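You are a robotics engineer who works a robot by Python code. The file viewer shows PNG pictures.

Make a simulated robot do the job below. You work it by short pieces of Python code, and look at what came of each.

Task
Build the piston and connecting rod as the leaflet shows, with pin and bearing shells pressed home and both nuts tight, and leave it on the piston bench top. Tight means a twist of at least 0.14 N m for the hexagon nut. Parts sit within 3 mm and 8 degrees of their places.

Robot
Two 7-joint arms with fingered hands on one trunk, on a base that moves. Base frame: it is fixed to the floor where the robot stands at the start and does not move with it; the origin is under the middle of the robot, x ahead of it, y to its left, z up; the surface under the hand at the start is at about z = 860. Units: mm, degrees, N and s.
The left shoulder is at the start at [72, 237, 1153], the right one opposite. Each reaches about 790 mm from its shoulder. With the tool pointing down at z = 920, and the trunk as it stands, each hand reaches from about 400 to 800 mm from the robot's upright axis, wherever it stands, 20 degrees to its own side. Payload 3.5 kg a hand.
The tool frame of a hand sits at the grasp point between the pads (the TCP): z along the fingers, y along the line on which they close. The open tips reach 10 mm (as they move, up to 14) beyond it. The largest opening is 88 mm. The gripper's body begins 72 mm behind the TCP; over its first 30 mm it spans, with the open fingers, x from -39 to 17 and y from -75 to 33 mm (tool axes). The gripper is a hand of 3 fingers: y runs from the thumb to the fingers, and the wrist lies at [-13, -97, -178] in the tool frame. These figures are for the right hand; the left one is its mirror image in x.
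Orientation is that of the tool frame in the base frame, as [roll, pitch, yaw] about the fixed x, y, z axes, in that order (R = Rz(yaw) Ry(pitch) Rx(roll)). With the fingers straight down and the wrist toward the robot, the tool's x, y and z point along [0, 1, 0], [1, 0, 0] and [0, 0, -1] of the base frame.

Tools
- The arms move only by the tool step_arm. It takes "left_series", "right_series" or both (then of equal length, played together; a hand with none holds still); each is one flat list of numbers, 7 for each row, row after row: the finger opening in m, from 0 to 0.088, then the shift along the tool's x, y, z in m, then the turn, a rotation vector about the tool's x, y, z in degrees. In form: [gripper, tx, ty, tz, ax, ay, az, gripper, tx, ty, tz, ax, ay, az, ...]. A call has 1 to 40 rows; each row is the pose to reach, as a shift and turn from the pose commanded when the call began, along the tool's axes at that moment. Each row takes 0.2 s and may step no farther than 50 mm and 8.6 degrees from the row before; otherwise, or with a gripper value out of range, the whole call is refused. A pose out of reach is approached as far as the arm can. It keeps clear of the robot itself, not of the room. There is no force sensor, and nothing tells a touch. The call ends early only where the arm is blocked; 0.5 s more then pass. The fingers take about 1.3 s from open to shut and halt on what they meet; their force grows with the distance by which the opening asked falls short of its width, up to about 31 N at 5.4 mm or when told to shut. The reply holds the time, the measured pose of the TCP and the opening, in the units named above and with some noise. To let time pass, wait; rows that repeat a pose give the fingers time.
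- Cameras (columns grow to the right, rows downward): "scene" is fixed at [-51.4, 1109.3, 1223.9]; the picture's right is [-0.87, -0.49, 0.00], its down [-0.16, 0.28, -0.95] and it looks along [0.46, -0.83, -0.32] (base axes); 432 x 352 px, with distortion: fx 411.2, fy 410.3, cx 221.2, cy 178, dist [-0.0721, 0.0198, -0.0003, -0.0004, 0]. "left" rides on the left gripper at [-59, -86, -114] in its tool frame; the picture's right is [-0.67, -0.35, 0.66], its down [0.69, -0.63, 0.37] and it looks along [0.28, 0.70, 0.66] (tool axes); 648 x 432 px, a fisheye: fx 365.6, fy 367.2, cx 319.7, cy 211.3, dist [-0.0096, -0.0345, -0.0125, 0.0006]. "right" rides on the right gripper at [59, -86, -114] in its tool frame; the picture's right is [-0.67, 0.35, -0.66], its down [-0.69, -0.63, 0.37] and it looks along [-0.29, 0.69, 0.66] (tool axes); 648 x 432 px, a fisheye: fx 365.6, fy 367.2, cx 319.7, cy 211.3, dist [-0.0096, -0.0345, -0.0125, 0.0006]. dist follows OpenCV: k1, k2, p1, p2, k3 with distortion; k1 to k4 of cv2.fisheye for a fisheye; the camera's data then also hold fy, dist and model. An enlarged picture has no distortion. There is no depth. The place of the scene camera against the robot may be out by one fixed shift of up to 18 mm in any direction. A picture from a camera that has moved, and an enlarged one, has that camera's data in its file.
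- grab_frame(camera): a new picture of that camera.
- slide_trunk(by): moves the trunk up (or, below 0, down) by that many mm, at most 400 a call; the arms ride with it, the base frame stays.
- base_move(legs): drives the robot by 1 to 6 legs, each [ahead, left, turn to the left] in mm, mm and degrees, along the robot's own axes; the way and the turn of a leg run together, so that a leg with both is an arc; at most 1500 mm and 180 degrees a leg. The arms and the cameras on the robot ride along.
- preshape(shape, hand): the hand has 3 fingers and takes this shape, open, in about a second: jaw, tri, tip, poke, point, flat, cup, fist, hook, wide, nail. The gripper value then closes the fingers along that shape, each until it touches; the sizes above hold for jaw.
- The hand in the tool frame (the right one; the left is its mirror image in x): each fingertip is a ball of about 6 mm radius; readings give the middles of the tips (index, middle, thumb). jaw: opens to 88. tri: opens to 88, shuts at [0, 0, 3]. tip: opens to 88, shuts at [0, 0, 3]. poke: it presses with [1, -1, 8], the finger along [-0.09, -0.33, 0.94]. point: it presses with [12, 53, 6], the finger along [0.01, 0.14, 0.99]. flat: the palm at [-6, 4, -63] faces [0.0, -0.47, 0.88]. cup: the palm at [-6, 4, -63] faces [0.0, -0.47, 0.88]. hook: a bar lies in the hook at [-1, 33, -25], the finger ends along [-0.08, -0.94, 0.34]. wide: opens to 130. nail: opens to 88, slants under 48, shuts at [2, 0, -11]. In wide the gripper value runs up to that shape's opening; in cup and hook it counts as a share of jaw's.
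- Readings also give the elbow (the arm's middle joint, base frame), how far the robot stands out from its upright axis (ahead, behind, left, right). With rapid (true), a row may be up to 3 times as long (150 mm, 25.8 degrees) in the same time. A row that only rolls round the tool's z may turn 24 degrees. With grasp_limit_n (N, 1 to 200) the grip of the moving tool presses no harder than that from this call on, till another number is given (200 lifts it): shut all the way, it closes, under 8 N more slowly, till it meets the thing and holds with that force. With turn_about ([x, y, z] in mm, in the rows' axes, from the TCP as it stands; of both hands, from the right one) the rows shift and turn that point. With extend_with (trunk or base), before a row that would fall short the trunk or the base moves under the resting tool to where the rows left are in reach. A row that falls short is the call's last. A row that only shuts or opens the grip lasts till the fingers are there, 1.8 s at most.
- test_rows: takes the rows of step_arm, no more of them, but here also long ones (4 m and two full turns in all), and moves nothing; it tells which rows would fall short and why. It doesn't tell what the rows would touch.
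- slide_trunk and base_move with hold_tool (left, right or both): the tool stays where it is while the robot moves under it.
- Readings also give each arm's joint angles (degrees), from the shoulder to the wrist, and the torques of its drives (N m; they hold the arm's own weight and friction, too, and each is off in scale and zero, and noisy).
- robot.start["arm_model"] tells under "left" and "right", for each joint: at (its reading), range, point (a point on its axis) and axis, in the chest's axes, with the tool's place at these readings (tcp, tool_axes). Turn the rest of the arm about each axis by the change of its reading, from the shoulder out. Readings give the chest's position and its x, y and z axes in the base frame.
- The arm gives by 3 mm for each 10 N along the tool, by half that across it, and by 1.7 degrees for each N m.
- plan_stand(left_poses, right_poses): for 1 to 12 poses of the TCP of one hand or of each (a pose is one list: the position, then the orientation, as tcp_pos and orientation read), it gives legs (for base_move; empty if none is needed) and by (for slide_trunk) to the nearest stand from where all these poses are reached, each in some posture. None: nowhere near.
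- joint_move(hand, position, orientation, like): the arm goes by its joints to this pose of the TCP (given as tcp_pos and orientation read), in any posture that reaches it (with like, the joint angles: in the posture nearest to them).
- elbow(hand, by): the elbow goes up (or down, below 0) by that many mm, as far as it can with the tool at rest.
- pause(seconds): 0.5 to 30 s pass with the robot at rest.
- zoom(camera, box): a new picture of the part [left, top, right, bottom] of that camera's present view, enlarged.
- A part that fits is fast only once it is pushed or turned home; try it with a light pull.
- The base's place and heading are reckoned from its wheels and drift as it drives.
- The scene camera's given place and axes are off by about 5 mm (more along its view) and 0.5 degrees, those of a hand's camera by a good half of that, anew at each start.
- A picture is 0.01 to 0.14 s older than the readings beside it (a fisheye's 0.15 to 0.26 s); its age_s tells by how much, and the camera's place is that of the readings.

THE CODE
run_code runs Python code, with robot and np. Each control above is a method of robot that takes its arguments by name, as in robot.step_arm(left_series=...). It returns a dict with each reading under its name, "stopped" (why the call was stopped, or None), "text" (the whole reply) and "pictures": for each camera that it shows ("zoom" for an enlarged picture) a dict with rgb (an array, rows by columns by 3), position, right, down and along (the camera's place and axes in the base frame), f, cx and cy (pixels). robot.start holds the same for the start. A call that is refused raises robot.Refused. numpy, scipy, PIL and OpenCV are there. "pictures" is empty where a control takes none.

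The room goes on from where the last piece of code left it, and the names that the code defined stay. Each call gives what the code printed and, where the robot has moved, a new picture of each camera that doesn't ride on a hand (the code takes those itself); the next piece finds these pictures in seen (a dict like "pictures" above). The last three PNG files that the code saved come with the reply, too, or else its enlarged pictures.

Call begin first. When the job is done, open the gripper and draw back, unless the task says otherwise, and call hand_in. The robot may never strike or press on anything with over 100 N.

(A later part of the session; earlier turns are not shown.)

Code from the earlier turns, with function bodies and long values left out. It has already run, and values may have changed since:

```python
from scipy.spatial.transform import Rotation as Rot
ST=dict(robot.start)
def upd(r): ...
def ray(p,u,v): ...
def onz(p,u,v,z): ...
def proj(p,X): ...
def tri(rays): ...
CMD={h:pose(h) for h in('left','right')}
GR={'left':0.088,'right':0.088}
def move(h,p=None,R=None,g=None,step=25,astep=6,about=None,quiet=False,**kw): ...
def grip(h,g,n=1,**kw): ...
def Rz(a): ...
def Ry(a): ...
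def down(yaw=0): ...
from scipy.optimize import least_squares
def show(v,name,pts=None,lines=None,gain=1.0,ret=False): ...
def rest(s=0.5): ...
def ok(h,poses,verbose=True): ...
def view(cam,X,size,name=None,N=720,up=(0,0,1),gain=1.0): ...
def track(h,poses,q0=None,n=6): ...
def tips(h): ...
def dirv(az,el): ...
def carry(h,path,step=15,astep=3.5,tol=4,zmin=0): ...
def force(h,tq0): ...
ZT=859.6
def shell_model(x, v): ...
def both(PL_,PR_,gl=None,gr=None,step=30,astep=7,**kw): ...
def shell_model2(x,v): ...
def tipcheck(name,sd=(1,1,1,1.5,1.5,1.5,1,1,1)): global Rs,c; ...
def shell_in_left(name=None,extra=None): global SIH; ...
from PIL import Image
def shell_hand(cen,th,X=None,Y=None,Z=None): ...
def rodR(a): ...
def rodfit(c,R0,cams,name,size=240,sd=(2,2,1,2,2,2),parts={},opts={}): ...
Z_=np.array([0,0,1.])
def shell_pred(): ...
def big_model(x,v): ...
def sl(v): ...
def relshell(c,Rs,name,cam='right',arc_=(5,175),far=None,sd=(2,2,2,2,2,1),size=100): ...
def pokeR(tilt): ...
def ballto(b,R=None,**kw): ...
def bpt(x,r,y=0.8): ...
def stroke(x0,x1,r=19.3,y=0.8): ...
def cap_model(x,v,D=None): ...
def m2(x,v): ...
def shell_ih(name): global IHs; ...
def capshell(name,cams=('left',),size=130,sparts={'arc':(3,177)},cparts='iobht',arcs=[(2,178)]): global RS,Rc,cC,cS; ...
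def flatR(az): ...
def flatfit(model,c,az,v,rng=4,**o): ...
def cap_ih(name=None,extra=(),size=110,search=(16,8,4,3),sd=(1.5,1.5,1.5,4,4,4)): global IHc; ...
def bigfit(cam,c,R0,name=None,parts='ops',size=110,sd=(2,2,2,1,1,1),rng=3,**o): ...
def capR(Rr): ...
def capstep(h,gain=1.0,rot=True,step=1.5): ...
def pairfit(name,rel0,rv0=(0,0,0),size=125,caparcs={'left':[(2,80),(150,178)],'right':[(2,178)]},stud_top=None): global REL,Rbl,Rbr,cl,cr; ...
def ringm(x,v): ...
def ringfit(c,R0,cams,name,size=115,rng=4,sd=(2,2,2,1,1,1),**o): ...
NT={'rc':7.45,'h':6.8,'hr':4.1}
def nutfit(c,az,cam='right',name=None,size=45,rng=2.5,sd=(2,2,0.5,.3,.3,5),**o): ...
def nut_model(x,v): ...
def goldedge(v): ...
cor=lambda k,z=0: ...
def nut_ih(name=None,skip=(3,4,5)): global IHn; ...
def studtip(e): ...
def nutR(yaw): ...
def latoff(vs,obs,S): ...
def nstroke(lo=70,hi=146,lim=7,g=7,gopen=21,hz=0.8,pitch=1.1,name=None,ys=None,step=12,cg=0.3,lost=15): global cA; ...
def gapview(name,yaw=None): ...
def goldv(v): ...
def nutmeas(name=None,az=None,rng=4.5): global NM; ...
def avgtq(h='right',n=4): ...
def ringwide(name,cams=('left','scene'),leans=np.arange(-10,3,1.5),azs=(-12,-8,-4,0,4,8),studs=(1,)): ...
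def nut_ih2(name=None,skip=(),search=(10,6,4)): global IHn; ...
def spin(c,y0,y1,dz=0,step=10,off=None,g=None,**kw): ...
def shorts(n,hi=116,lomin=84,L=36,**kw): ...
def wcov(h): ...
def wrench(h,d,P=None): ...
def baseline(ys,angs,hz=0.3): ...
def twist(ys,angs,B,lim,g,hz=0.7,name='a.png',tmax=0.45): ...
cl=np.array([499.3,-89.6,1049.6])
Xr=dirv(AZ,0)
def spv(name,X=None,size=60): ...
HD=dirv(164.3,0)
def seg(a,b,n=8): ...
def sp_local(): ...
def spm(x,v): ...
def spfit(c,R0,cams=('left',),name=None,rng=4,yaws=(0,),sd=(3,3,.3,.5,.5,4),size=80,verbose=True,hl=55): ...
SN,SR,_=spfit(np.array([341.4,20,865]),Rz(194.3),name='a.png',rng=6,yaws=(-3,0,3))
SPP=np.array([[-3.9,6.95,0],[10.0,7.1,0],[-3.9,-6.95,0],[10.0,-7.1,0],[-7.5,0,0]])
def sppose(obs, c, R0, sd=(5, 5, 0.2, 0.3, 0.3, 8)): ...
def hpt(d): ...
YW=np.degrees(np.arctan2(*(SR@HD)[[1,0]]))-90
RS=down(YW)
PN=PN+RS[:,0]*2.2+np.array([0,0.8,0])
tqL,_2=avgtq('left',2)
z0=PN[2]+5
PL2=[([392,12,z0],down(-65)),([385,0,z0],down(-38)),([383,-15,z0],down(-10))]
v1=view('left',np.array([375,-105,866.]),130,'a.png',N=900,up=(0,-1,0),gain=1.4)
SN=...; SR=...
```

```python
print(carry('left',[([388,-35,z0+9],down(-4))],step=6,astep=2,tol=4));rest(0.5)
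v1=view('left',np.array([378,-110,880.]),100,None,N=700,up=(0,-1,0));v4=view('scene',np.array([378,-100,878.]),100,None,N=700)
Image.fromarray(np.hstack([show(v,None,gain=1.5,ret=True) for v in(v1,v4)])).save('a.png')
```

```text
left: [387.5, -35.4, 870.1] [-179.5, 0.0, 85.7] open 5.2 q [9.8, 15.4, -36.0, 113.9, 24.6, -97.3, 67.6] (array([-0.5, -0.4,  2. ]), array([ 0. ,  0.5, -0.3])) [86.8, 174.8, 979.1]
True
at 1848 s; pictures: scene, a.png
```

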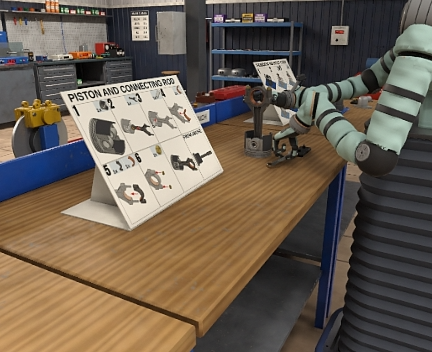

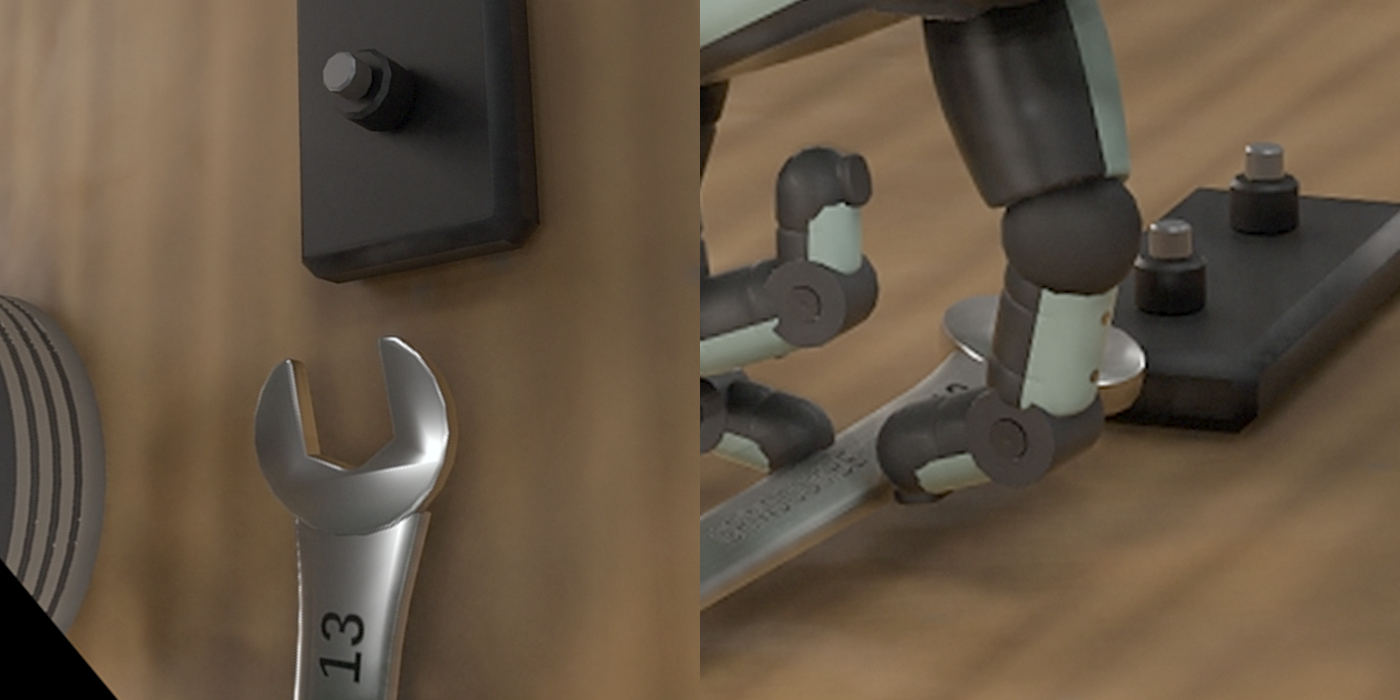

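```python
SN,SR=sppose([(v1,[(307,455),(291,360),(396,438),(381,338),(352,470)])],np.array([378,-99,886]),Rz(278),sd=(8,8,2,12,12,8))
d=np.array([378.5,-131.5])-SN[:2];print(d)
p=CMD['left'][0]+np.r_[d,0]
print(carry('left',[(p,down(-4))],step=5,tol=4));rest(0.5);tqL,_2=avgtq('left',2)
for dz in(-3,-5):
    move('left',p+Z_*dz,None,step=2,quiet=True);rest(0.5);print(dz,force('left',tqL),ST['left_opening'])
v1=view('left',np.array([378,-125,878.]),100,None,N=700,up=(0,-1,0));v4=view('scene',np.array([378,-110,876.]),100,None,N=700)
Image.fromarray(np.hstack([show(v,None,gain=1.5,ret=True) for v in(v1,v4)])).save('a.png')
```

```text
N [376.39 -99.87 883.14] jaw az 278.8 normal [-0.17  0.01  0.99] rms 0.17
[  2.11 -31.63]
left: [389.3, -67.0, 868.4] [-179.8, 0.2, 85.9] open 5.2 q [12.8, 12.6, -39.8, 110.5, 22.6, -98.2, 71.6] (array([-0.8, -0.4,  0.3]), array([-0.2,  0.2, -0.1])) [102.2, 153.0, 978.3]
True
-3 [ 0.53  0.17 -2.32] 5.4
-5 [-0.42  0.46 -2.26] 6.8
at 1854 s; pictures: scene, a.png
```

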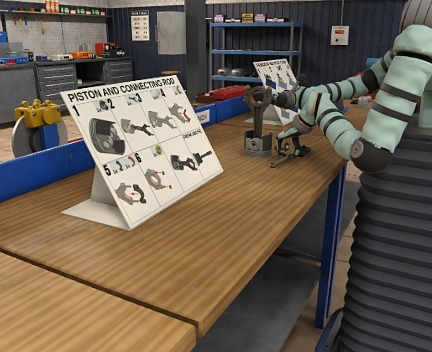

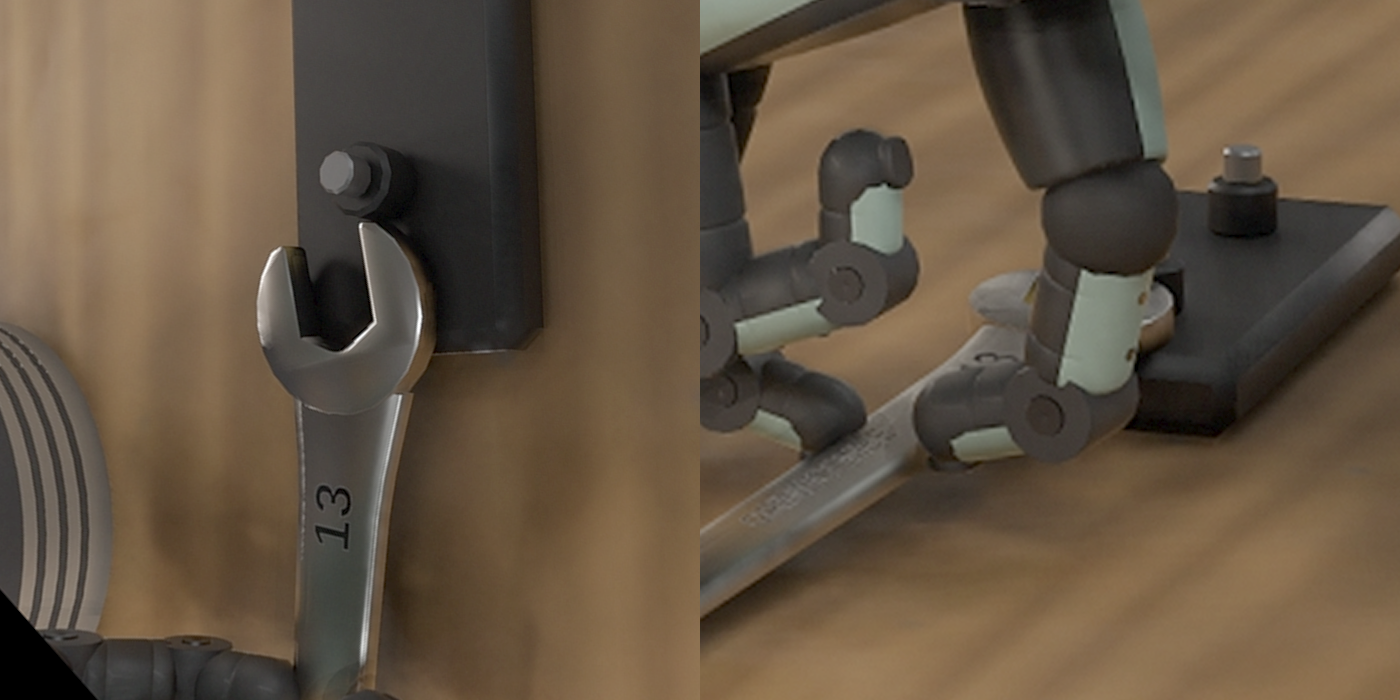

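```python
PR=CMD['left'][0].copy()
move('left',PR+Z_*0.7,None,step=2,quiet=True)
grip('left',12,n=2,quiet=True);grip('left',25,n=2,grasp_limit_n=200,quiet=True)
move('left',PR+Z_*25,None,step=6,quiet=True);move('left',PR+[-15,0,45],None,step=12,quiet=True)
r=upd(robot.preshape(shape='jaw',hand='left'));GR['left']=0.088
grip('left',26,n=4)
move('left',PR+[0,5,35],None,step=12);rest(0.5)
v1=view('left',np.array([383,-100,874.]),110,None,N=700,up=(0,-1,0));v4=view('scene',np.array([385,-65,872.]),110,None,N=700)
Image.fromarray(np.hstack([show(v,None,gain=1.5,ret=True) for v in(v1,v4)])).save('a.png')
```

```text
left: [375.5, -67.2, 907.9] [-179.8, 0.2, 85.9] open 24.6 q [13.3, 12.3, -39.4, 118.6, 28.5, -110.0, 75.8] err (array([ 0.4, -0.6, -0.2]), array([-0.2,  0.2, -0.1]))
left: [389.1, -63.6, 897.4] [-179.7, 0.3, 85.8] open 25.0 q [14.9, 13.6, -38.8, 115.3, 28.5, -106.0, 74.6] err (array([-1. , -2. , -0.7]), array([-0.3,  0.3, -0.2]))
at 1863 s; pictures: scene, a.png
```

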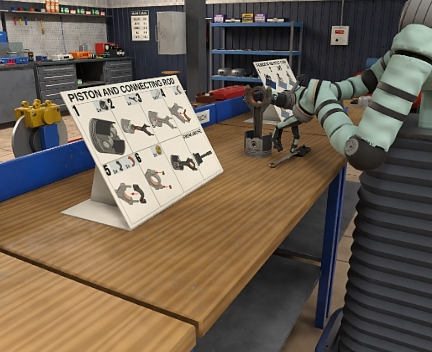

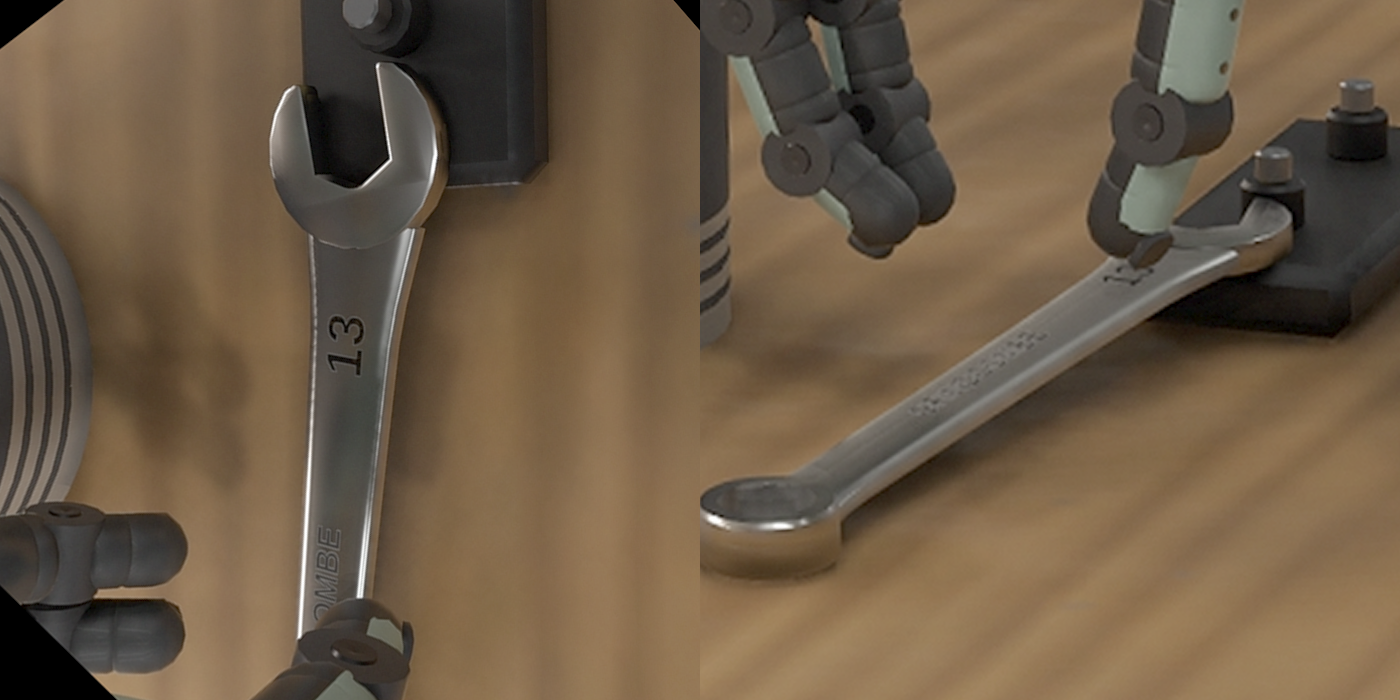

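```python
R0=Rz(278)@Ry(-4.2)
SN,SR=sppose([(v1,[(315,175),(298,87),(391,160),(378,64),(356,188)])],np.array([378,-131,876.9]),R0,sd=(8,8,.3,1,1,8))
e1=onz(v1,333,600,869.9);print('handle',e1,onz(v1,301,600,869.9),onz(v1,374,590,869.9),hpt(70),SR@HD)
hd=np.array([*(SR@HD)[:2],0]);hd/=np.linalg.norm(hd);hd=hd*np.cos(np.radians(3.7))-Z_*np.sin(np.radians(3.7))
yy=np.cross(-Z_,hd);yy/=np.linalg.norm(yy);RG=np.stack([hd,yy,np.cross(hd,yy)],1);print(RG)
HC=hpt(70);HC[2]=ZT+10.2
PG=HC-RG@np.array([1.0,-0.5,2.5])
move('left',PG+Z_*12,RG,step=6,astep=3,quiet=True);move('left',PG,RG,step=3);rest(0.5);print(tips('left'))
spv('a.png',HC,55);
```

```text
N [ 381.62 -131.95  876.84] jaw az 278.5 normal [-0.01  0.07  1.  ] rms 0.19
handle [388.59 -57.4  869.9 ] [394.94 -56.32 869.9 ] [380.77 -60.4  869.9 ] [390.25 -61.5  871.75] [ 0.13  0.99 -0.07]
[[ 0.13  0.99 -0.01]
 [ 0.99 -0.13 -0.06]
 [-0.06  0.   -1.  ]]
left: [391.1, -62.8, 873.9] [-179.5, 3.7, 82.7] open 25.0 q [14.2, 17.6, -39.9, 112.5, 28.8, -94.4, 70.9] err (array([ 0.5, -0.4,  1.5]), array([ 0.1,  0.5, -0.1]))
[[409.56 -69.68 871.41]
 [411.54 -56.54 869.25]
 [370.67 -60.85 871.61]]
at 1866 s; pictures: scene, a.png
```

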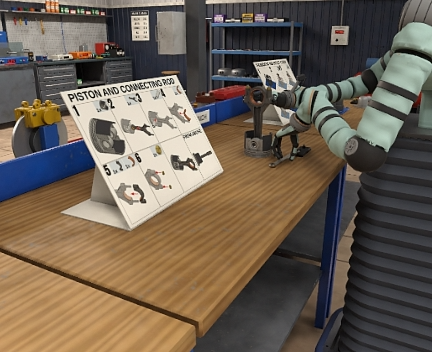

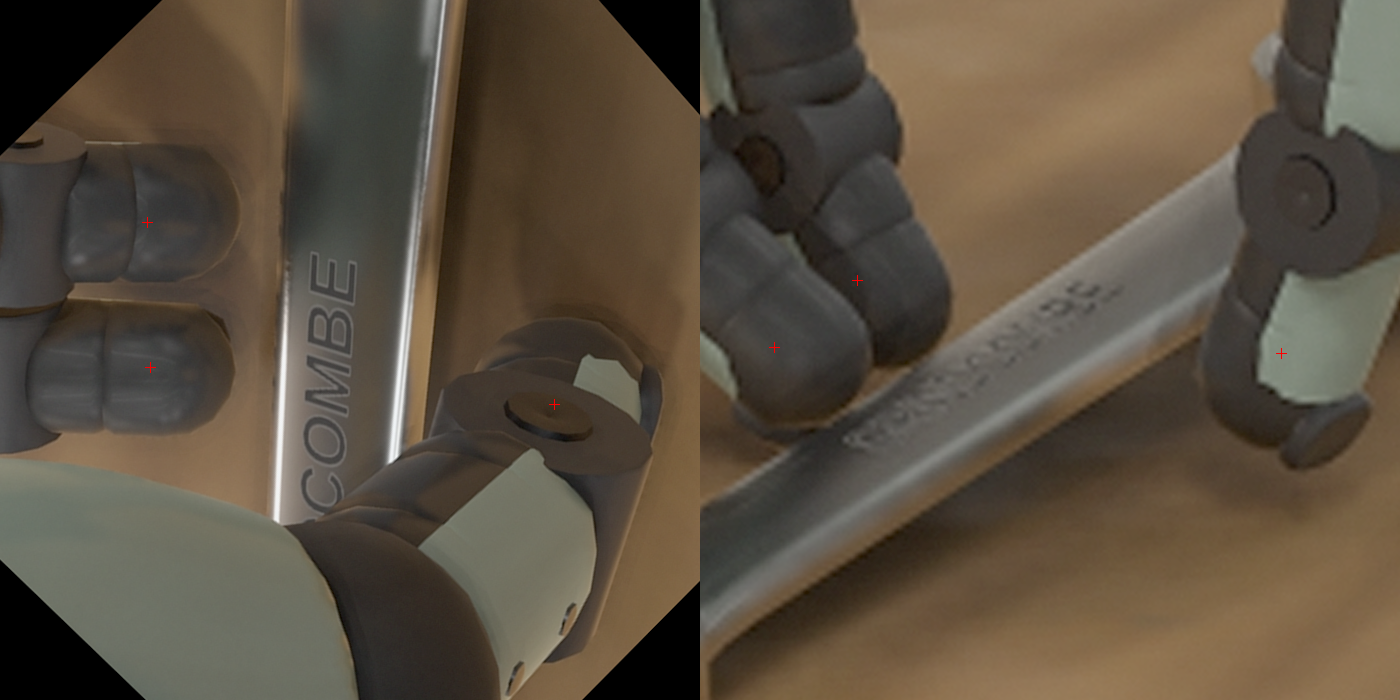

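```python
PG=PG+np.array([-1.0,0,0]);move('left',PG,RG,step=3,quiet=True);tqL,_2=avgtq('left',3)
for dz in (-1,-2,-3,-4,-5):
    move('left',PG+Z_*dz,RG,step=2,quiet=True);tq,_2=avgtq('left',2);ST['left_joint torques']=tq;F=force('left',tqL);print(dz,round(PG[2]+dz,1),F,ST['left_tcp_pos'])
    if abs(F[2])>3: break
```

```text
-1 871.4 [-0.5   0.08  0.15] [389.6, -63.7, 872.7]
-2 870.4 [ 0.02  0.02 -0.03] [389.6, -62.7, 871.4]
-3 869.4 [-0.18  0.2  -0.52] [390.1, -62.9, 870.9]
-4 868.4 [-1.3   0.92 -3.24] [389.3, -64.1, 870.7]
at 1874 s; pictures: scene
```

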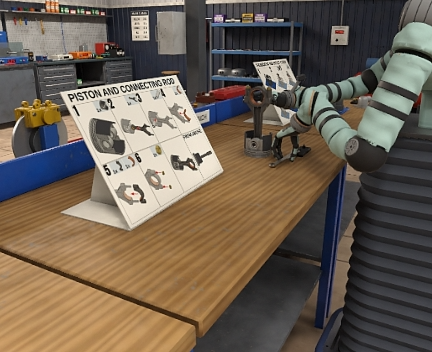

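```python
PG[2]=871.6;move('left',PG,RG,step=2,quiet=True)
grip('left',15,n=2,quiet=True)
grip('left',0,n=2,grasp_limit_n=5,quiet=True);rest(0.5);print(force('left',tqL),ST['left_fingertips'],ST['left_opening'])
grip('left',0,n=2,grasp_limit_n=9,quiet=True);rest(0.5);print(force('left',tqL),ST['left_fingertips'],ST['left_opening'])
spv('a.png',HC,55)
move('left',PG+Z_*10,RG,step=3);rest(1);print(force('left',tqL),ST['left_fingertips'],ST['left_opening'])
spv('b.png',HC+Z_*10,55)
v1=view('left',np.array([383,-115,886.]),80,None,N=700,up=(0,-1,0));v4=view('scene',np.array([388,-60,880.]),130,None,N=700)
Image.fromarray(np.hstack([show(v,None,gain=1.5,ret=True) for v in(v1,v4)])).save('c.png')
```

```text
[-0.05 -0.07 -0.8 ] [[-5.1, 10.8, 2.8], [9.2, 10.6, 2.7], [-0.7, -12.0, 1.6]] 11.9
[ 0.8  -0.37 -1.52] [[-4.9, 9.5, 3.1], [10.6, 10.4, 2.5], [0.2, -10.4, 1.6]] 11.3
left: [389.7, -63.0, 883.3] [-179.5, 3.7, 82.6] open 11.2 q [14.6, 17.8, -39.7, 114.0, 30.2, -96.6, 71.8] err (array([ 0.1, -0.6,  1.7]), array([ 0.1,  0.5, -0.2]))
[ 0.64 -0.14 -0.57] [[-5.0, 11.1, 3.1], [10.6, 10.4, 2.5], [0.2, -10.4, 1.6]] 11.2
at 1880 s; pictures: scene, a.png, b.png, c.png
```

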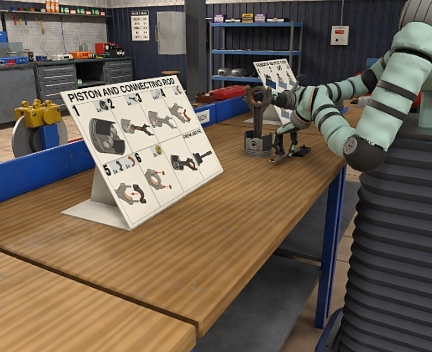

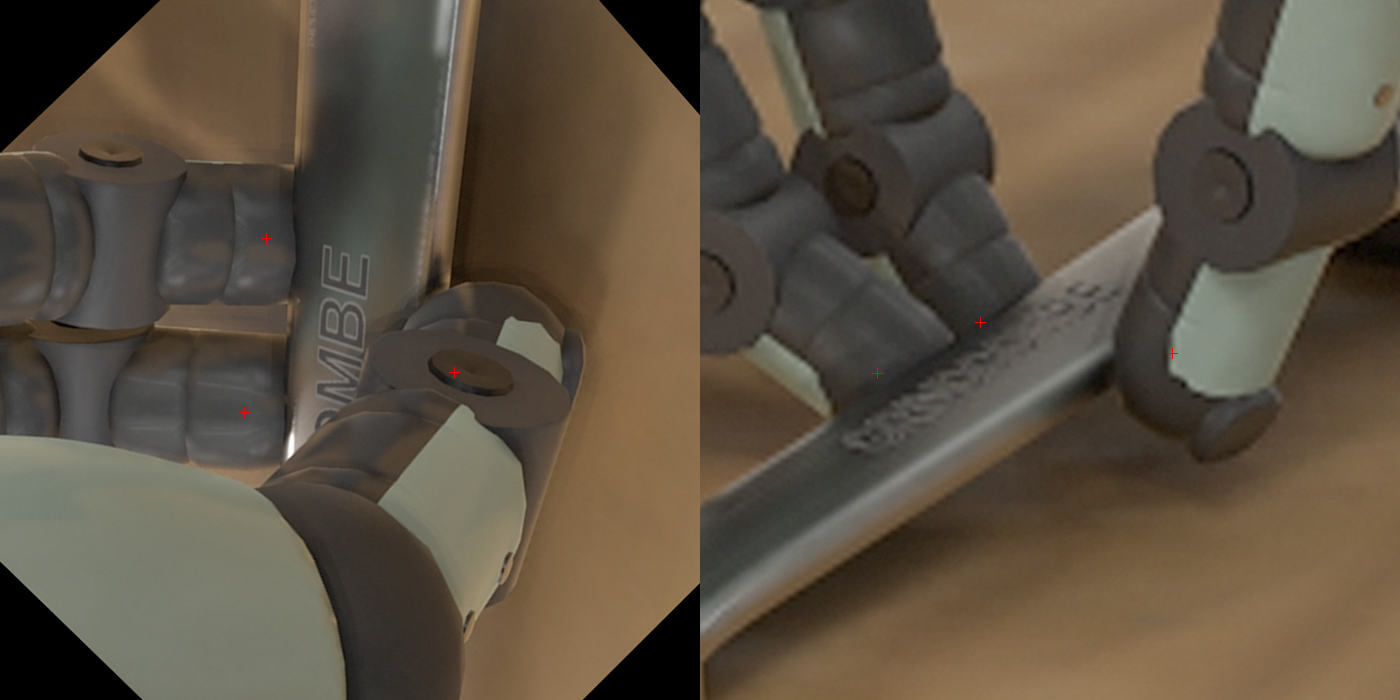

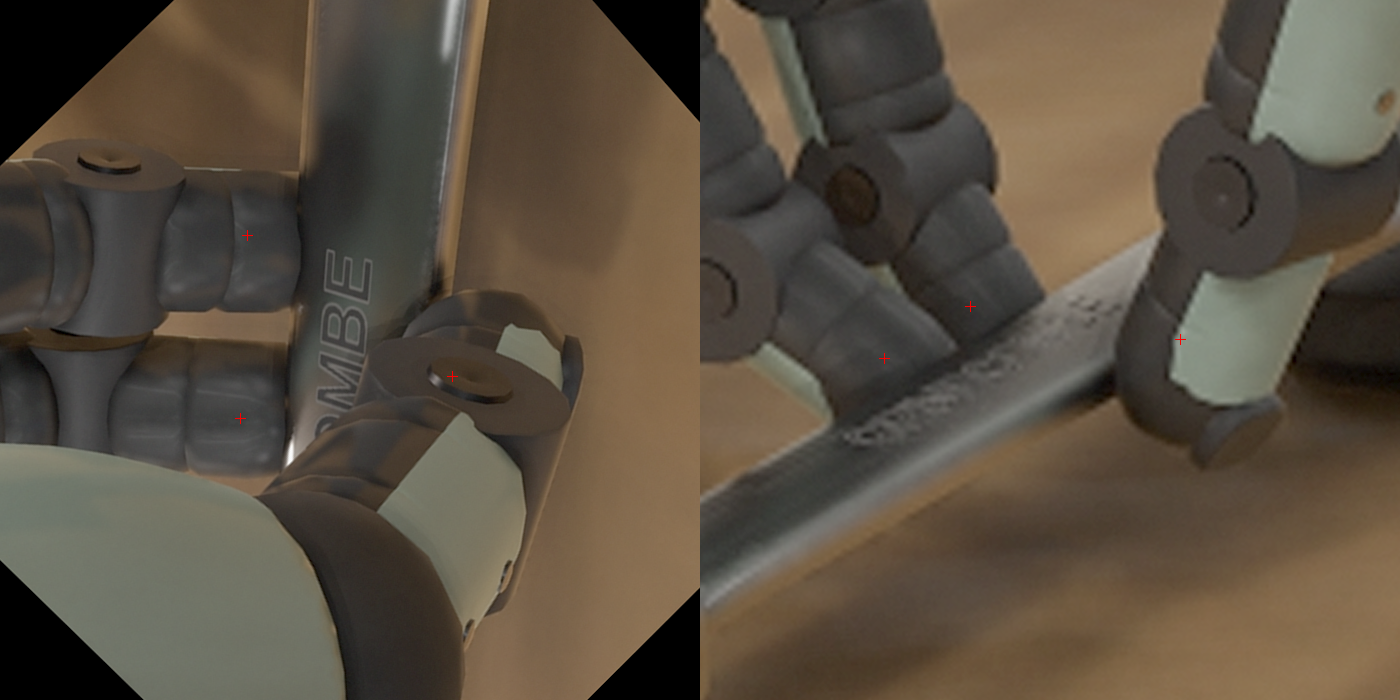

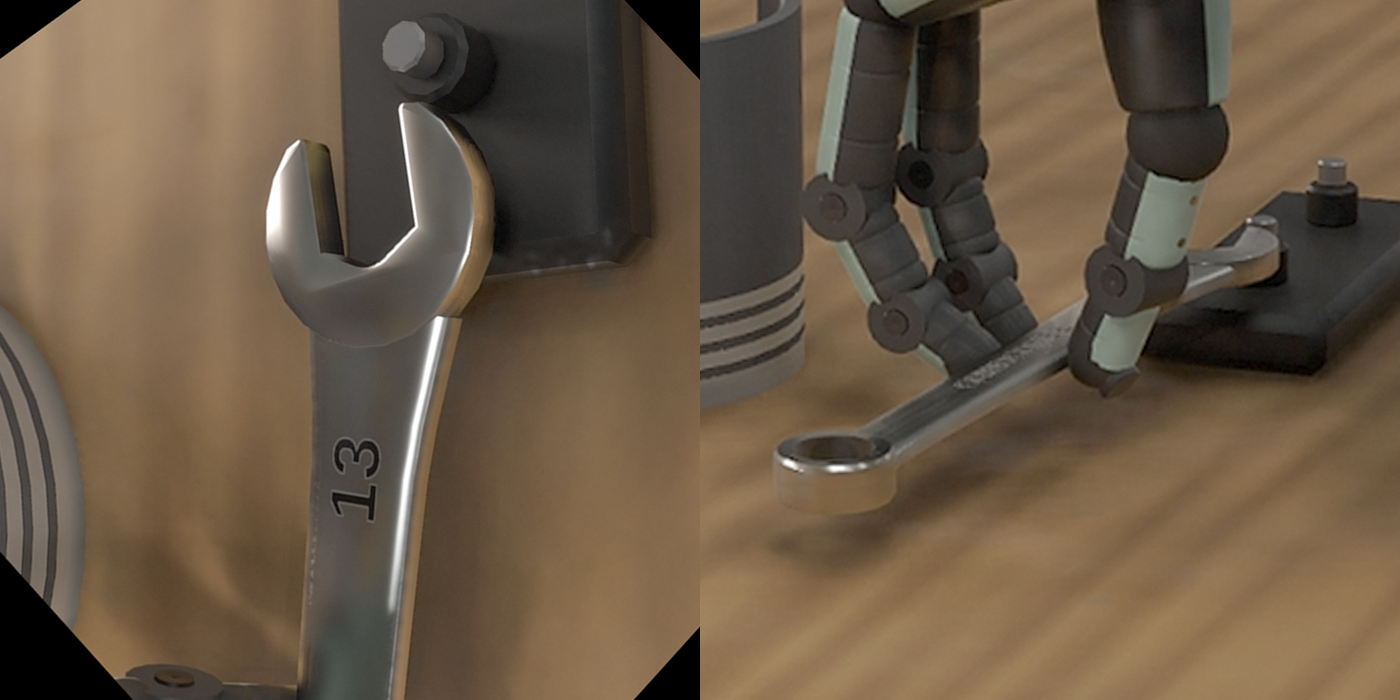

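```python
va=v1;rest(20);print(ST['left_fingertips'],ST['left_opening'])
v1=view('left',np.array([383,-115,886.]),80,None,N=700,up=(0,-1,0));v4=view('scene',np.array([388,-60,880.]),130,None,N=700)
Image.fromarray(np.hstack([show(v,None,gain=1.5,ret=True) for v in(v1,v4)])).save('c.png')
```

```text
[[-5.0, 10.1, 2.8], [8.9, 10.7, 3.1], [0.2, -10.4, 1.6]] 11.4
at 1900 s; pictures: scene, c.png
```

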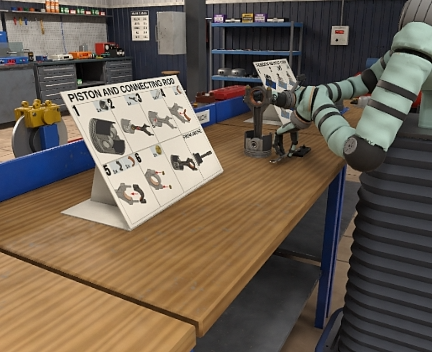

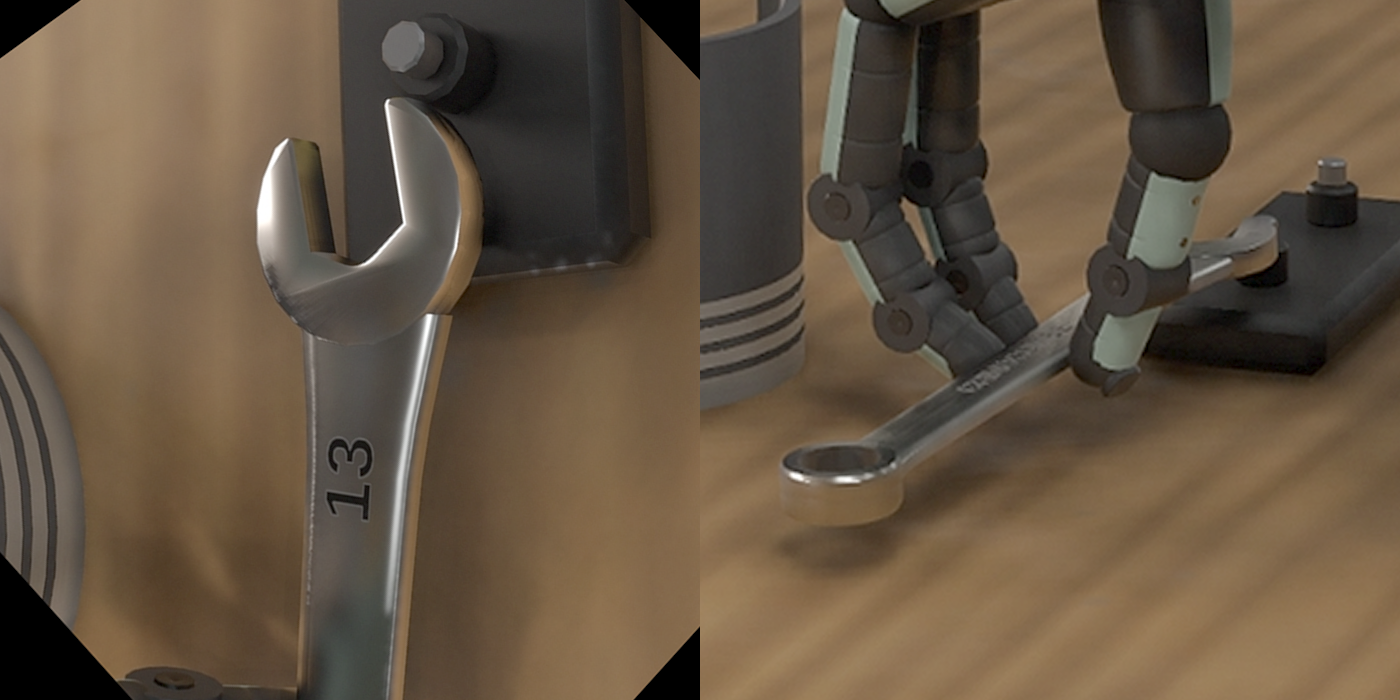

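```python
ims=[]
for k in range(2):
    rest(20);print(ST['left_fingertips'],ST['left_opening'])
    v1=view('left',np.array([383,-115,886.]),80,None,N=700,up=(0,-1,0));v4=view('scene',np.array([388,-60,880.]),130,None,N=700);ims.append((v1,v4))
    Image.fromarray(np.hstack([show(v,None,gain=1.5,ret=True) for v in(v1,v4)])).save('ab'[k]+'.png')
```

```text
[[-5.0, 11.3, 3.1], [8.9, 10.7, 3.1], [-0.4, -10.7, 2.2]] 12.0
[[-5.2, 10.8, 2.5], [9.4, 10.3, 3.4], [-1.8, -11.4, 1.8]] 11.0
at 1940 s; pictures: scene, a.png, b.png
```

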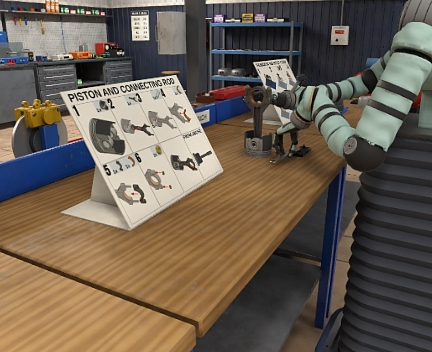

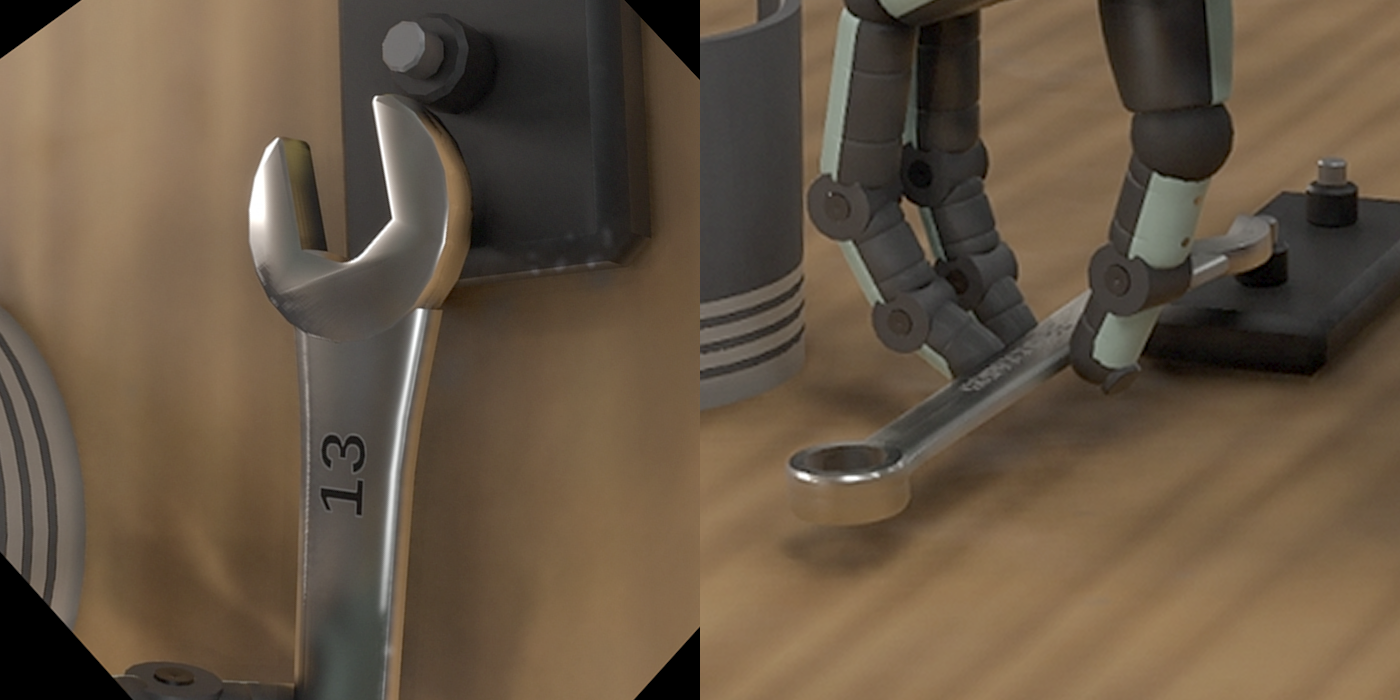

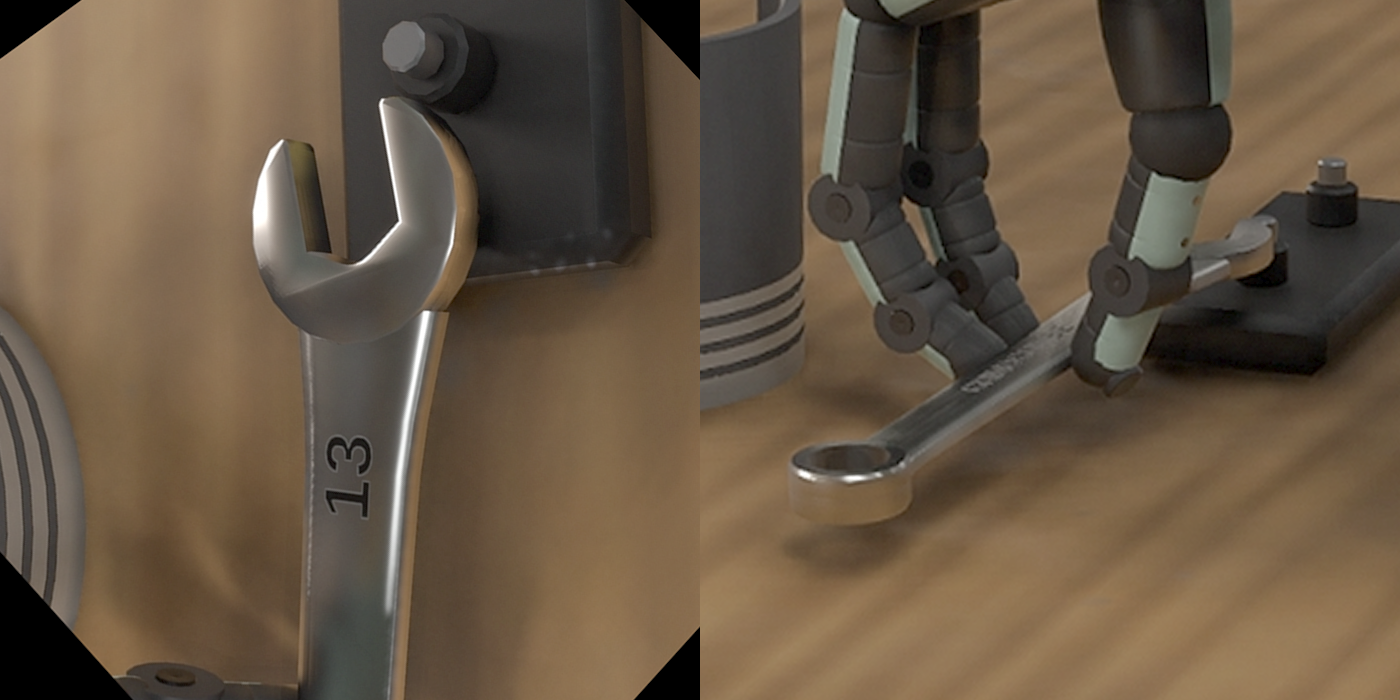

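```python
grip('left',0,n=2,grasp_limit_n=13,quiet=True)
for k in range(2):
    rest(12);print(ST['left_fingertips'],ST['left_opening'])
    v1=view('left',np.array([383,-115,886.]),80,None,N=700,up=(0,-1,0));v4=view('scene',np.array([388,-60,880.]),130,None,N=700)
    Image.fromarray(np.hstack([show(v,None,gain=1.5,ret=True) for v in(v1,v4)])).save('ab'[k]+'.png')
```

```text
[[-5.3, 10.2, 3.0], [9.8, 10.7, 3.5], [-0.1, -11.2, 2.4]] 10.3
[[-5.1, 10.4, 4.1], [9.5, 9.7, 3.2], [-0.1, -11.2, 2.4]] 10.4
at 1965 s; pictures: scene, a.png, b.png
```

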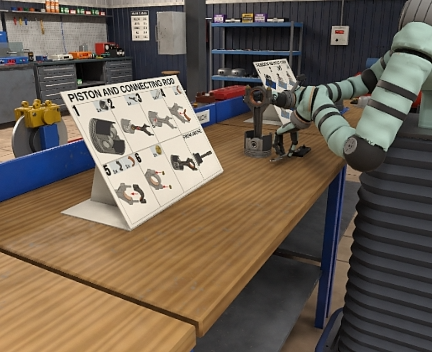

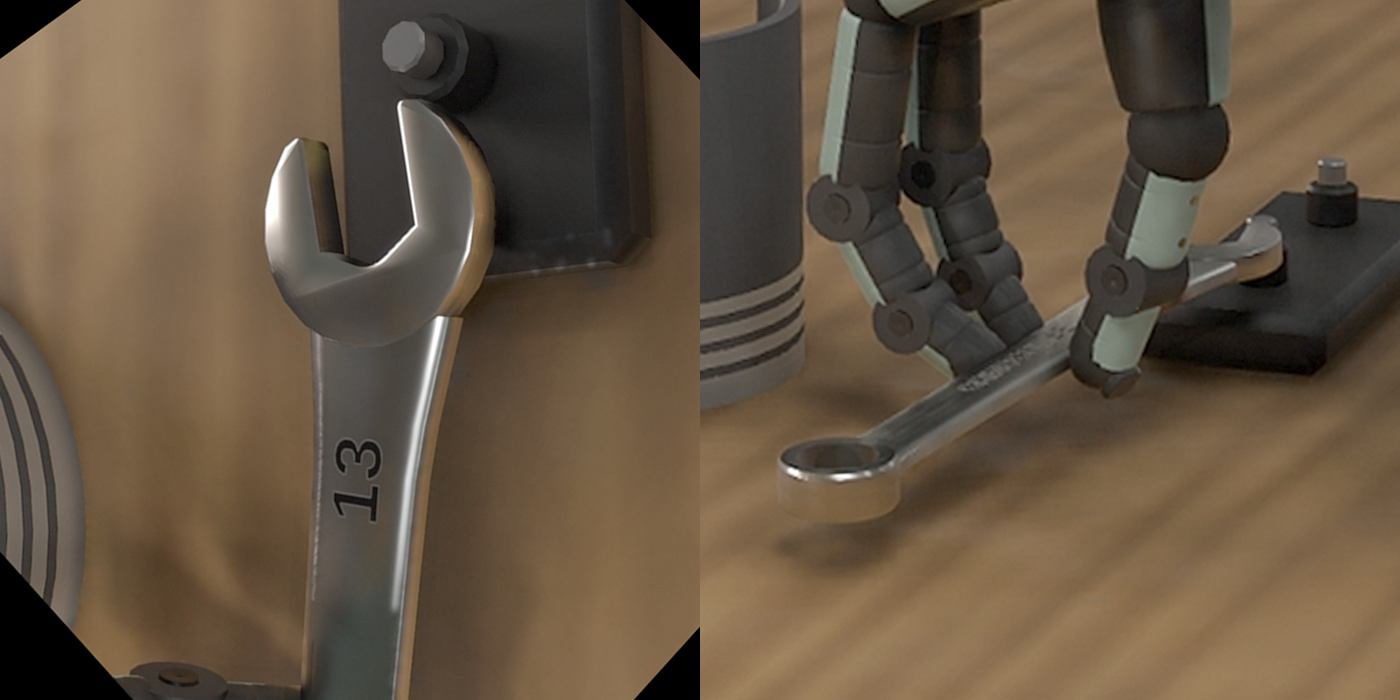

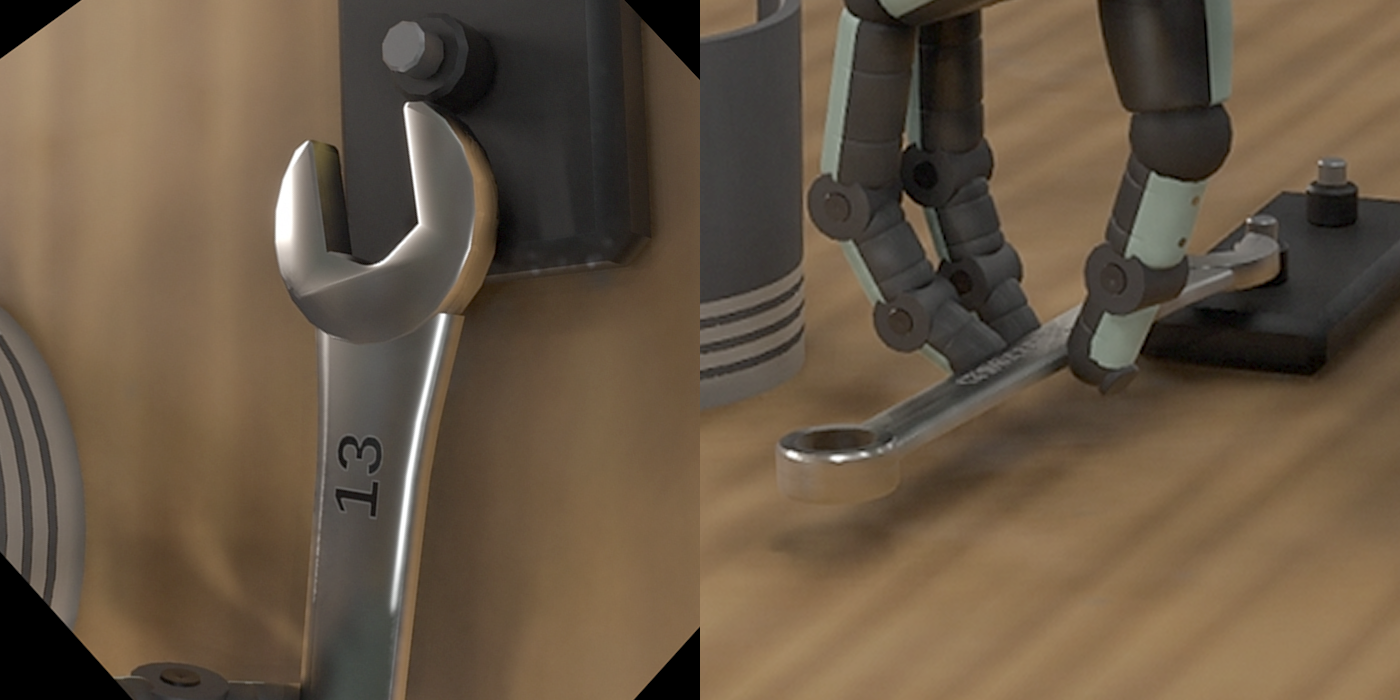

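```python
grip('left',0,n=1,grasp_limit_n=9,quiet=True)
print(NT)
NN=cl-Xr*36+Z_*30.4;NF=cl+Xr*36+Z_*30.4
def hexl(c,az):
    C=[c+7.4*dirv(az+60*k,0) for k in range(7)]
    return [np.array(C)]+[np.array([q,q-Z_*6.4]) for q in C[:6]]
V={}
for nm,c in(('n',NN),('f',NF)):
    for cam in('right','scene'): V[nm,cam]=view(cam,c-Z_*3,36,None,N=600)
Image.fromarray(np.vstack([np.hstack([show(V[nm,cam],None,gain=1.3,ret=True,pts=[c]) for cam in('right','scene')]) for nm,c in(('n',NN),('f',NF))])).save('a.png')
print(V['n','right']['position'],NN,NF)
```

```text
{'rc': 7.55, 'h': 6.4, 'hr': 4.1}
[ 423.95 -209.78 1100.05] [ 463.37  -91.8  1080.  ] [ 535.23  -87.4  1080.  ]
at 1965 s; pictures: scene, a.png
```

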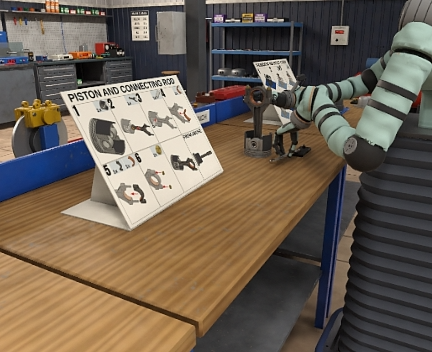

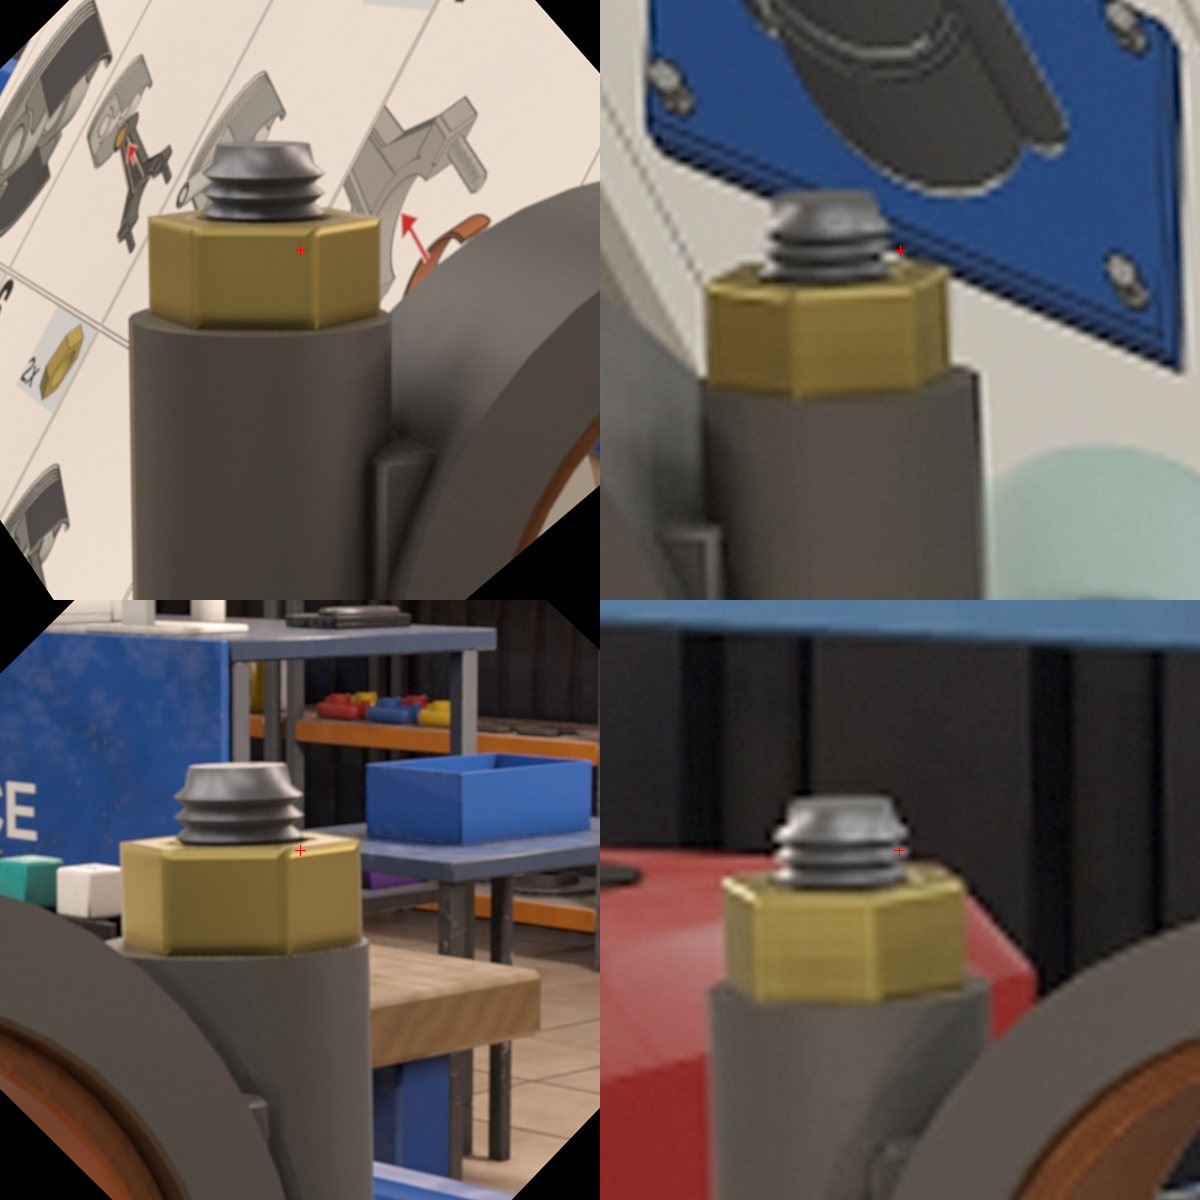

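```python
NN,e=tri([ray(V['n','right'],264,216),ray(V['n','scene'],228,275)]);print(NN,e)
NF,e=tri([ray(V['f','right'],241,242),ray(V['f','scene'],245,280)]);print(NF,e,np.linalg.norm(NF-NN))
print(onz(V['n','right'],264,216,1080),[ (lambda o,d:o+d*((-91.8-o[1])/d[1]))(*ray(V['n','right'],264,216)),(lambda o,d:o+d*((-87.4-o[1])/d[1]))(*ray(V['f','right'],241,242))])
def at(N,yaw,back=0,dz=0): return (N+dirv(yaw+90,0)*71-dirv(yaw+286,0)*back+Z_*dz,down(yaw))
PL3=[([392,20,910],down(-12)),([430,30,1010],down(-25)),([470,25,1090],down(-35)),at(NF,-35,35,5)]
q=track('left',PL3+[at(NF,-35),at(NF,-65),at(NF,-90)])
print('near');q=track('left',PL3+[at(NN,-10,30),at(NN,-10),at(NN,-30),at(NN,20,30),at(NN,50,30),at(NN,50),at(NN,20)])
```

```text
[ 464.05  -81.94 1080.06] [0.6376964548918566, 0.6376964548924052]
[ 535.92  -81.15 1079.31] [0.5603811716707344, 0.5603811716708382] 71.8836245247661
[ 465.64  -77.56 1080.  ] [array([ 461.15,  -91.8 , 1082.16]), array([ 530.59,  -87.4 , 1080.84])]
   left [392.  20. 910.] [ 13.  32. -32. 122.  42. -95.  64.] 0.0 elbow [ 105.  250. 1013.] wrist [ 300.   53. 1088.]
   left [ 430.   30. 1010.] [ 32.  47. -32. 123.  70. -95.  61.] 0.0 elbow [ 185.  301. 1098.] wrist [ 348.   82. 1188.]
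   left [ 470.   25. 1090.] [ 51.  56. -38. 115.  88. -88.  50.] 0.0 elbow [ 236.  314. 1187.] wrist [ 398.   91. 1268.]
   left [ 588.   10. 1084.] [ 63.  42. -42.  82.  88. -81.  31.] 0.0 elbow [ 292.  244. 1197.] wrist [ 516.   76. 1262.]
   left [ 577.  -23. 1079.] [ 64.  40. -44.  84.  85. -81.  37.] 0.0 elbow [ 298.  232. 1194.] wrist [ 505.   43. 1257.]
   left [ 600.  -51. 1079.] [ 69.  28. -37.  59. 103. -87.  -8.] 0.0 elbow [ 321.  171. 1199.] wrist [ 571.   42. 1257.]
   left [ 607.  -81. 1079.] [  84.   11.  -18.   16.  103. -103.  -45.] 0.0 elbow [ 337.   66. 1260.] wrist [ 620.   16. 1257.]
near
   left [392.  20. 910.] [ 13.  32. -32. 122.  42. -95.  64.] 0.0 elbow [ 105.  250. 1013.] wrist [ 300.   53. 1088.]
   left [ 430.   30. 1010.] [ 32.  47. -32. 123.  70. -95.  61.] 0.0 elbow [ 185.  301. 1098.] wrist [ 348.   82. 1188.]
   left [ 470.   25. 1090.] [ 51.  56. -38. 115.  88. -88.  50.] 0.0 elbow [ 236.  314. 1187.] wrist [ 398.   91. 1268.]
   left [ 588.   10. 1084.] [ 63.  42. -42.  82.  88. -81.  31.] 0.0 elbow [ 292.  244. 1197.] wrist [ 516.   76. 1262.]
   left [ 473.   18. 1080.] [ 62.  58. -55. 118.  79. -94.  90.] 0.0 elbow [ 258.  305. 1228.] wrist [ 380.   47. 1258.]
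   left [ 476.  -12. 1080.] [ 68.  54. -60. 116.  78. -94.  94.] 0.0 elbow [ 277.  284. 1238.] wrist [ 383.   17. 1258.]
   left [ 500.  -20. 1080.] [ 66.  54. -57. 108.  82. -78.  61.] 0.0 elbow [ 275.  285. 1232.] wrist [ 422.   39. 1258.]
   left [ 422.    9. 1080.] [  90.   56.  -87.  127.   91. -108.  148.] 0.001 elbow [ 291.  264. 1329.] wrist [ 327.  -12. 1258.]
   left [ 382.  -24. 1080.] [ 138.   24. -132.  121.  115.  -67.  170.] 0.032 elbow [ 253.   52. 1501.] wrist [ 310.  -90. 1258.]
   left [ 410.  -36. 1080.] [ 133.   26. -128.  114.  116.  -74.  169.] 0.0 elbow [ 272.   66. 1481.] wrist [ 338. -102. 1258.]
   left [ 440.  -15. 1080.] [102.  51. -99. 121.  90. -96. 147.] 0.0 elbow [ 302.  224. 1372.] wrist [ 344.  -36. 1258.]
at 1965 s; pictures: none, as the robot has not moved
```

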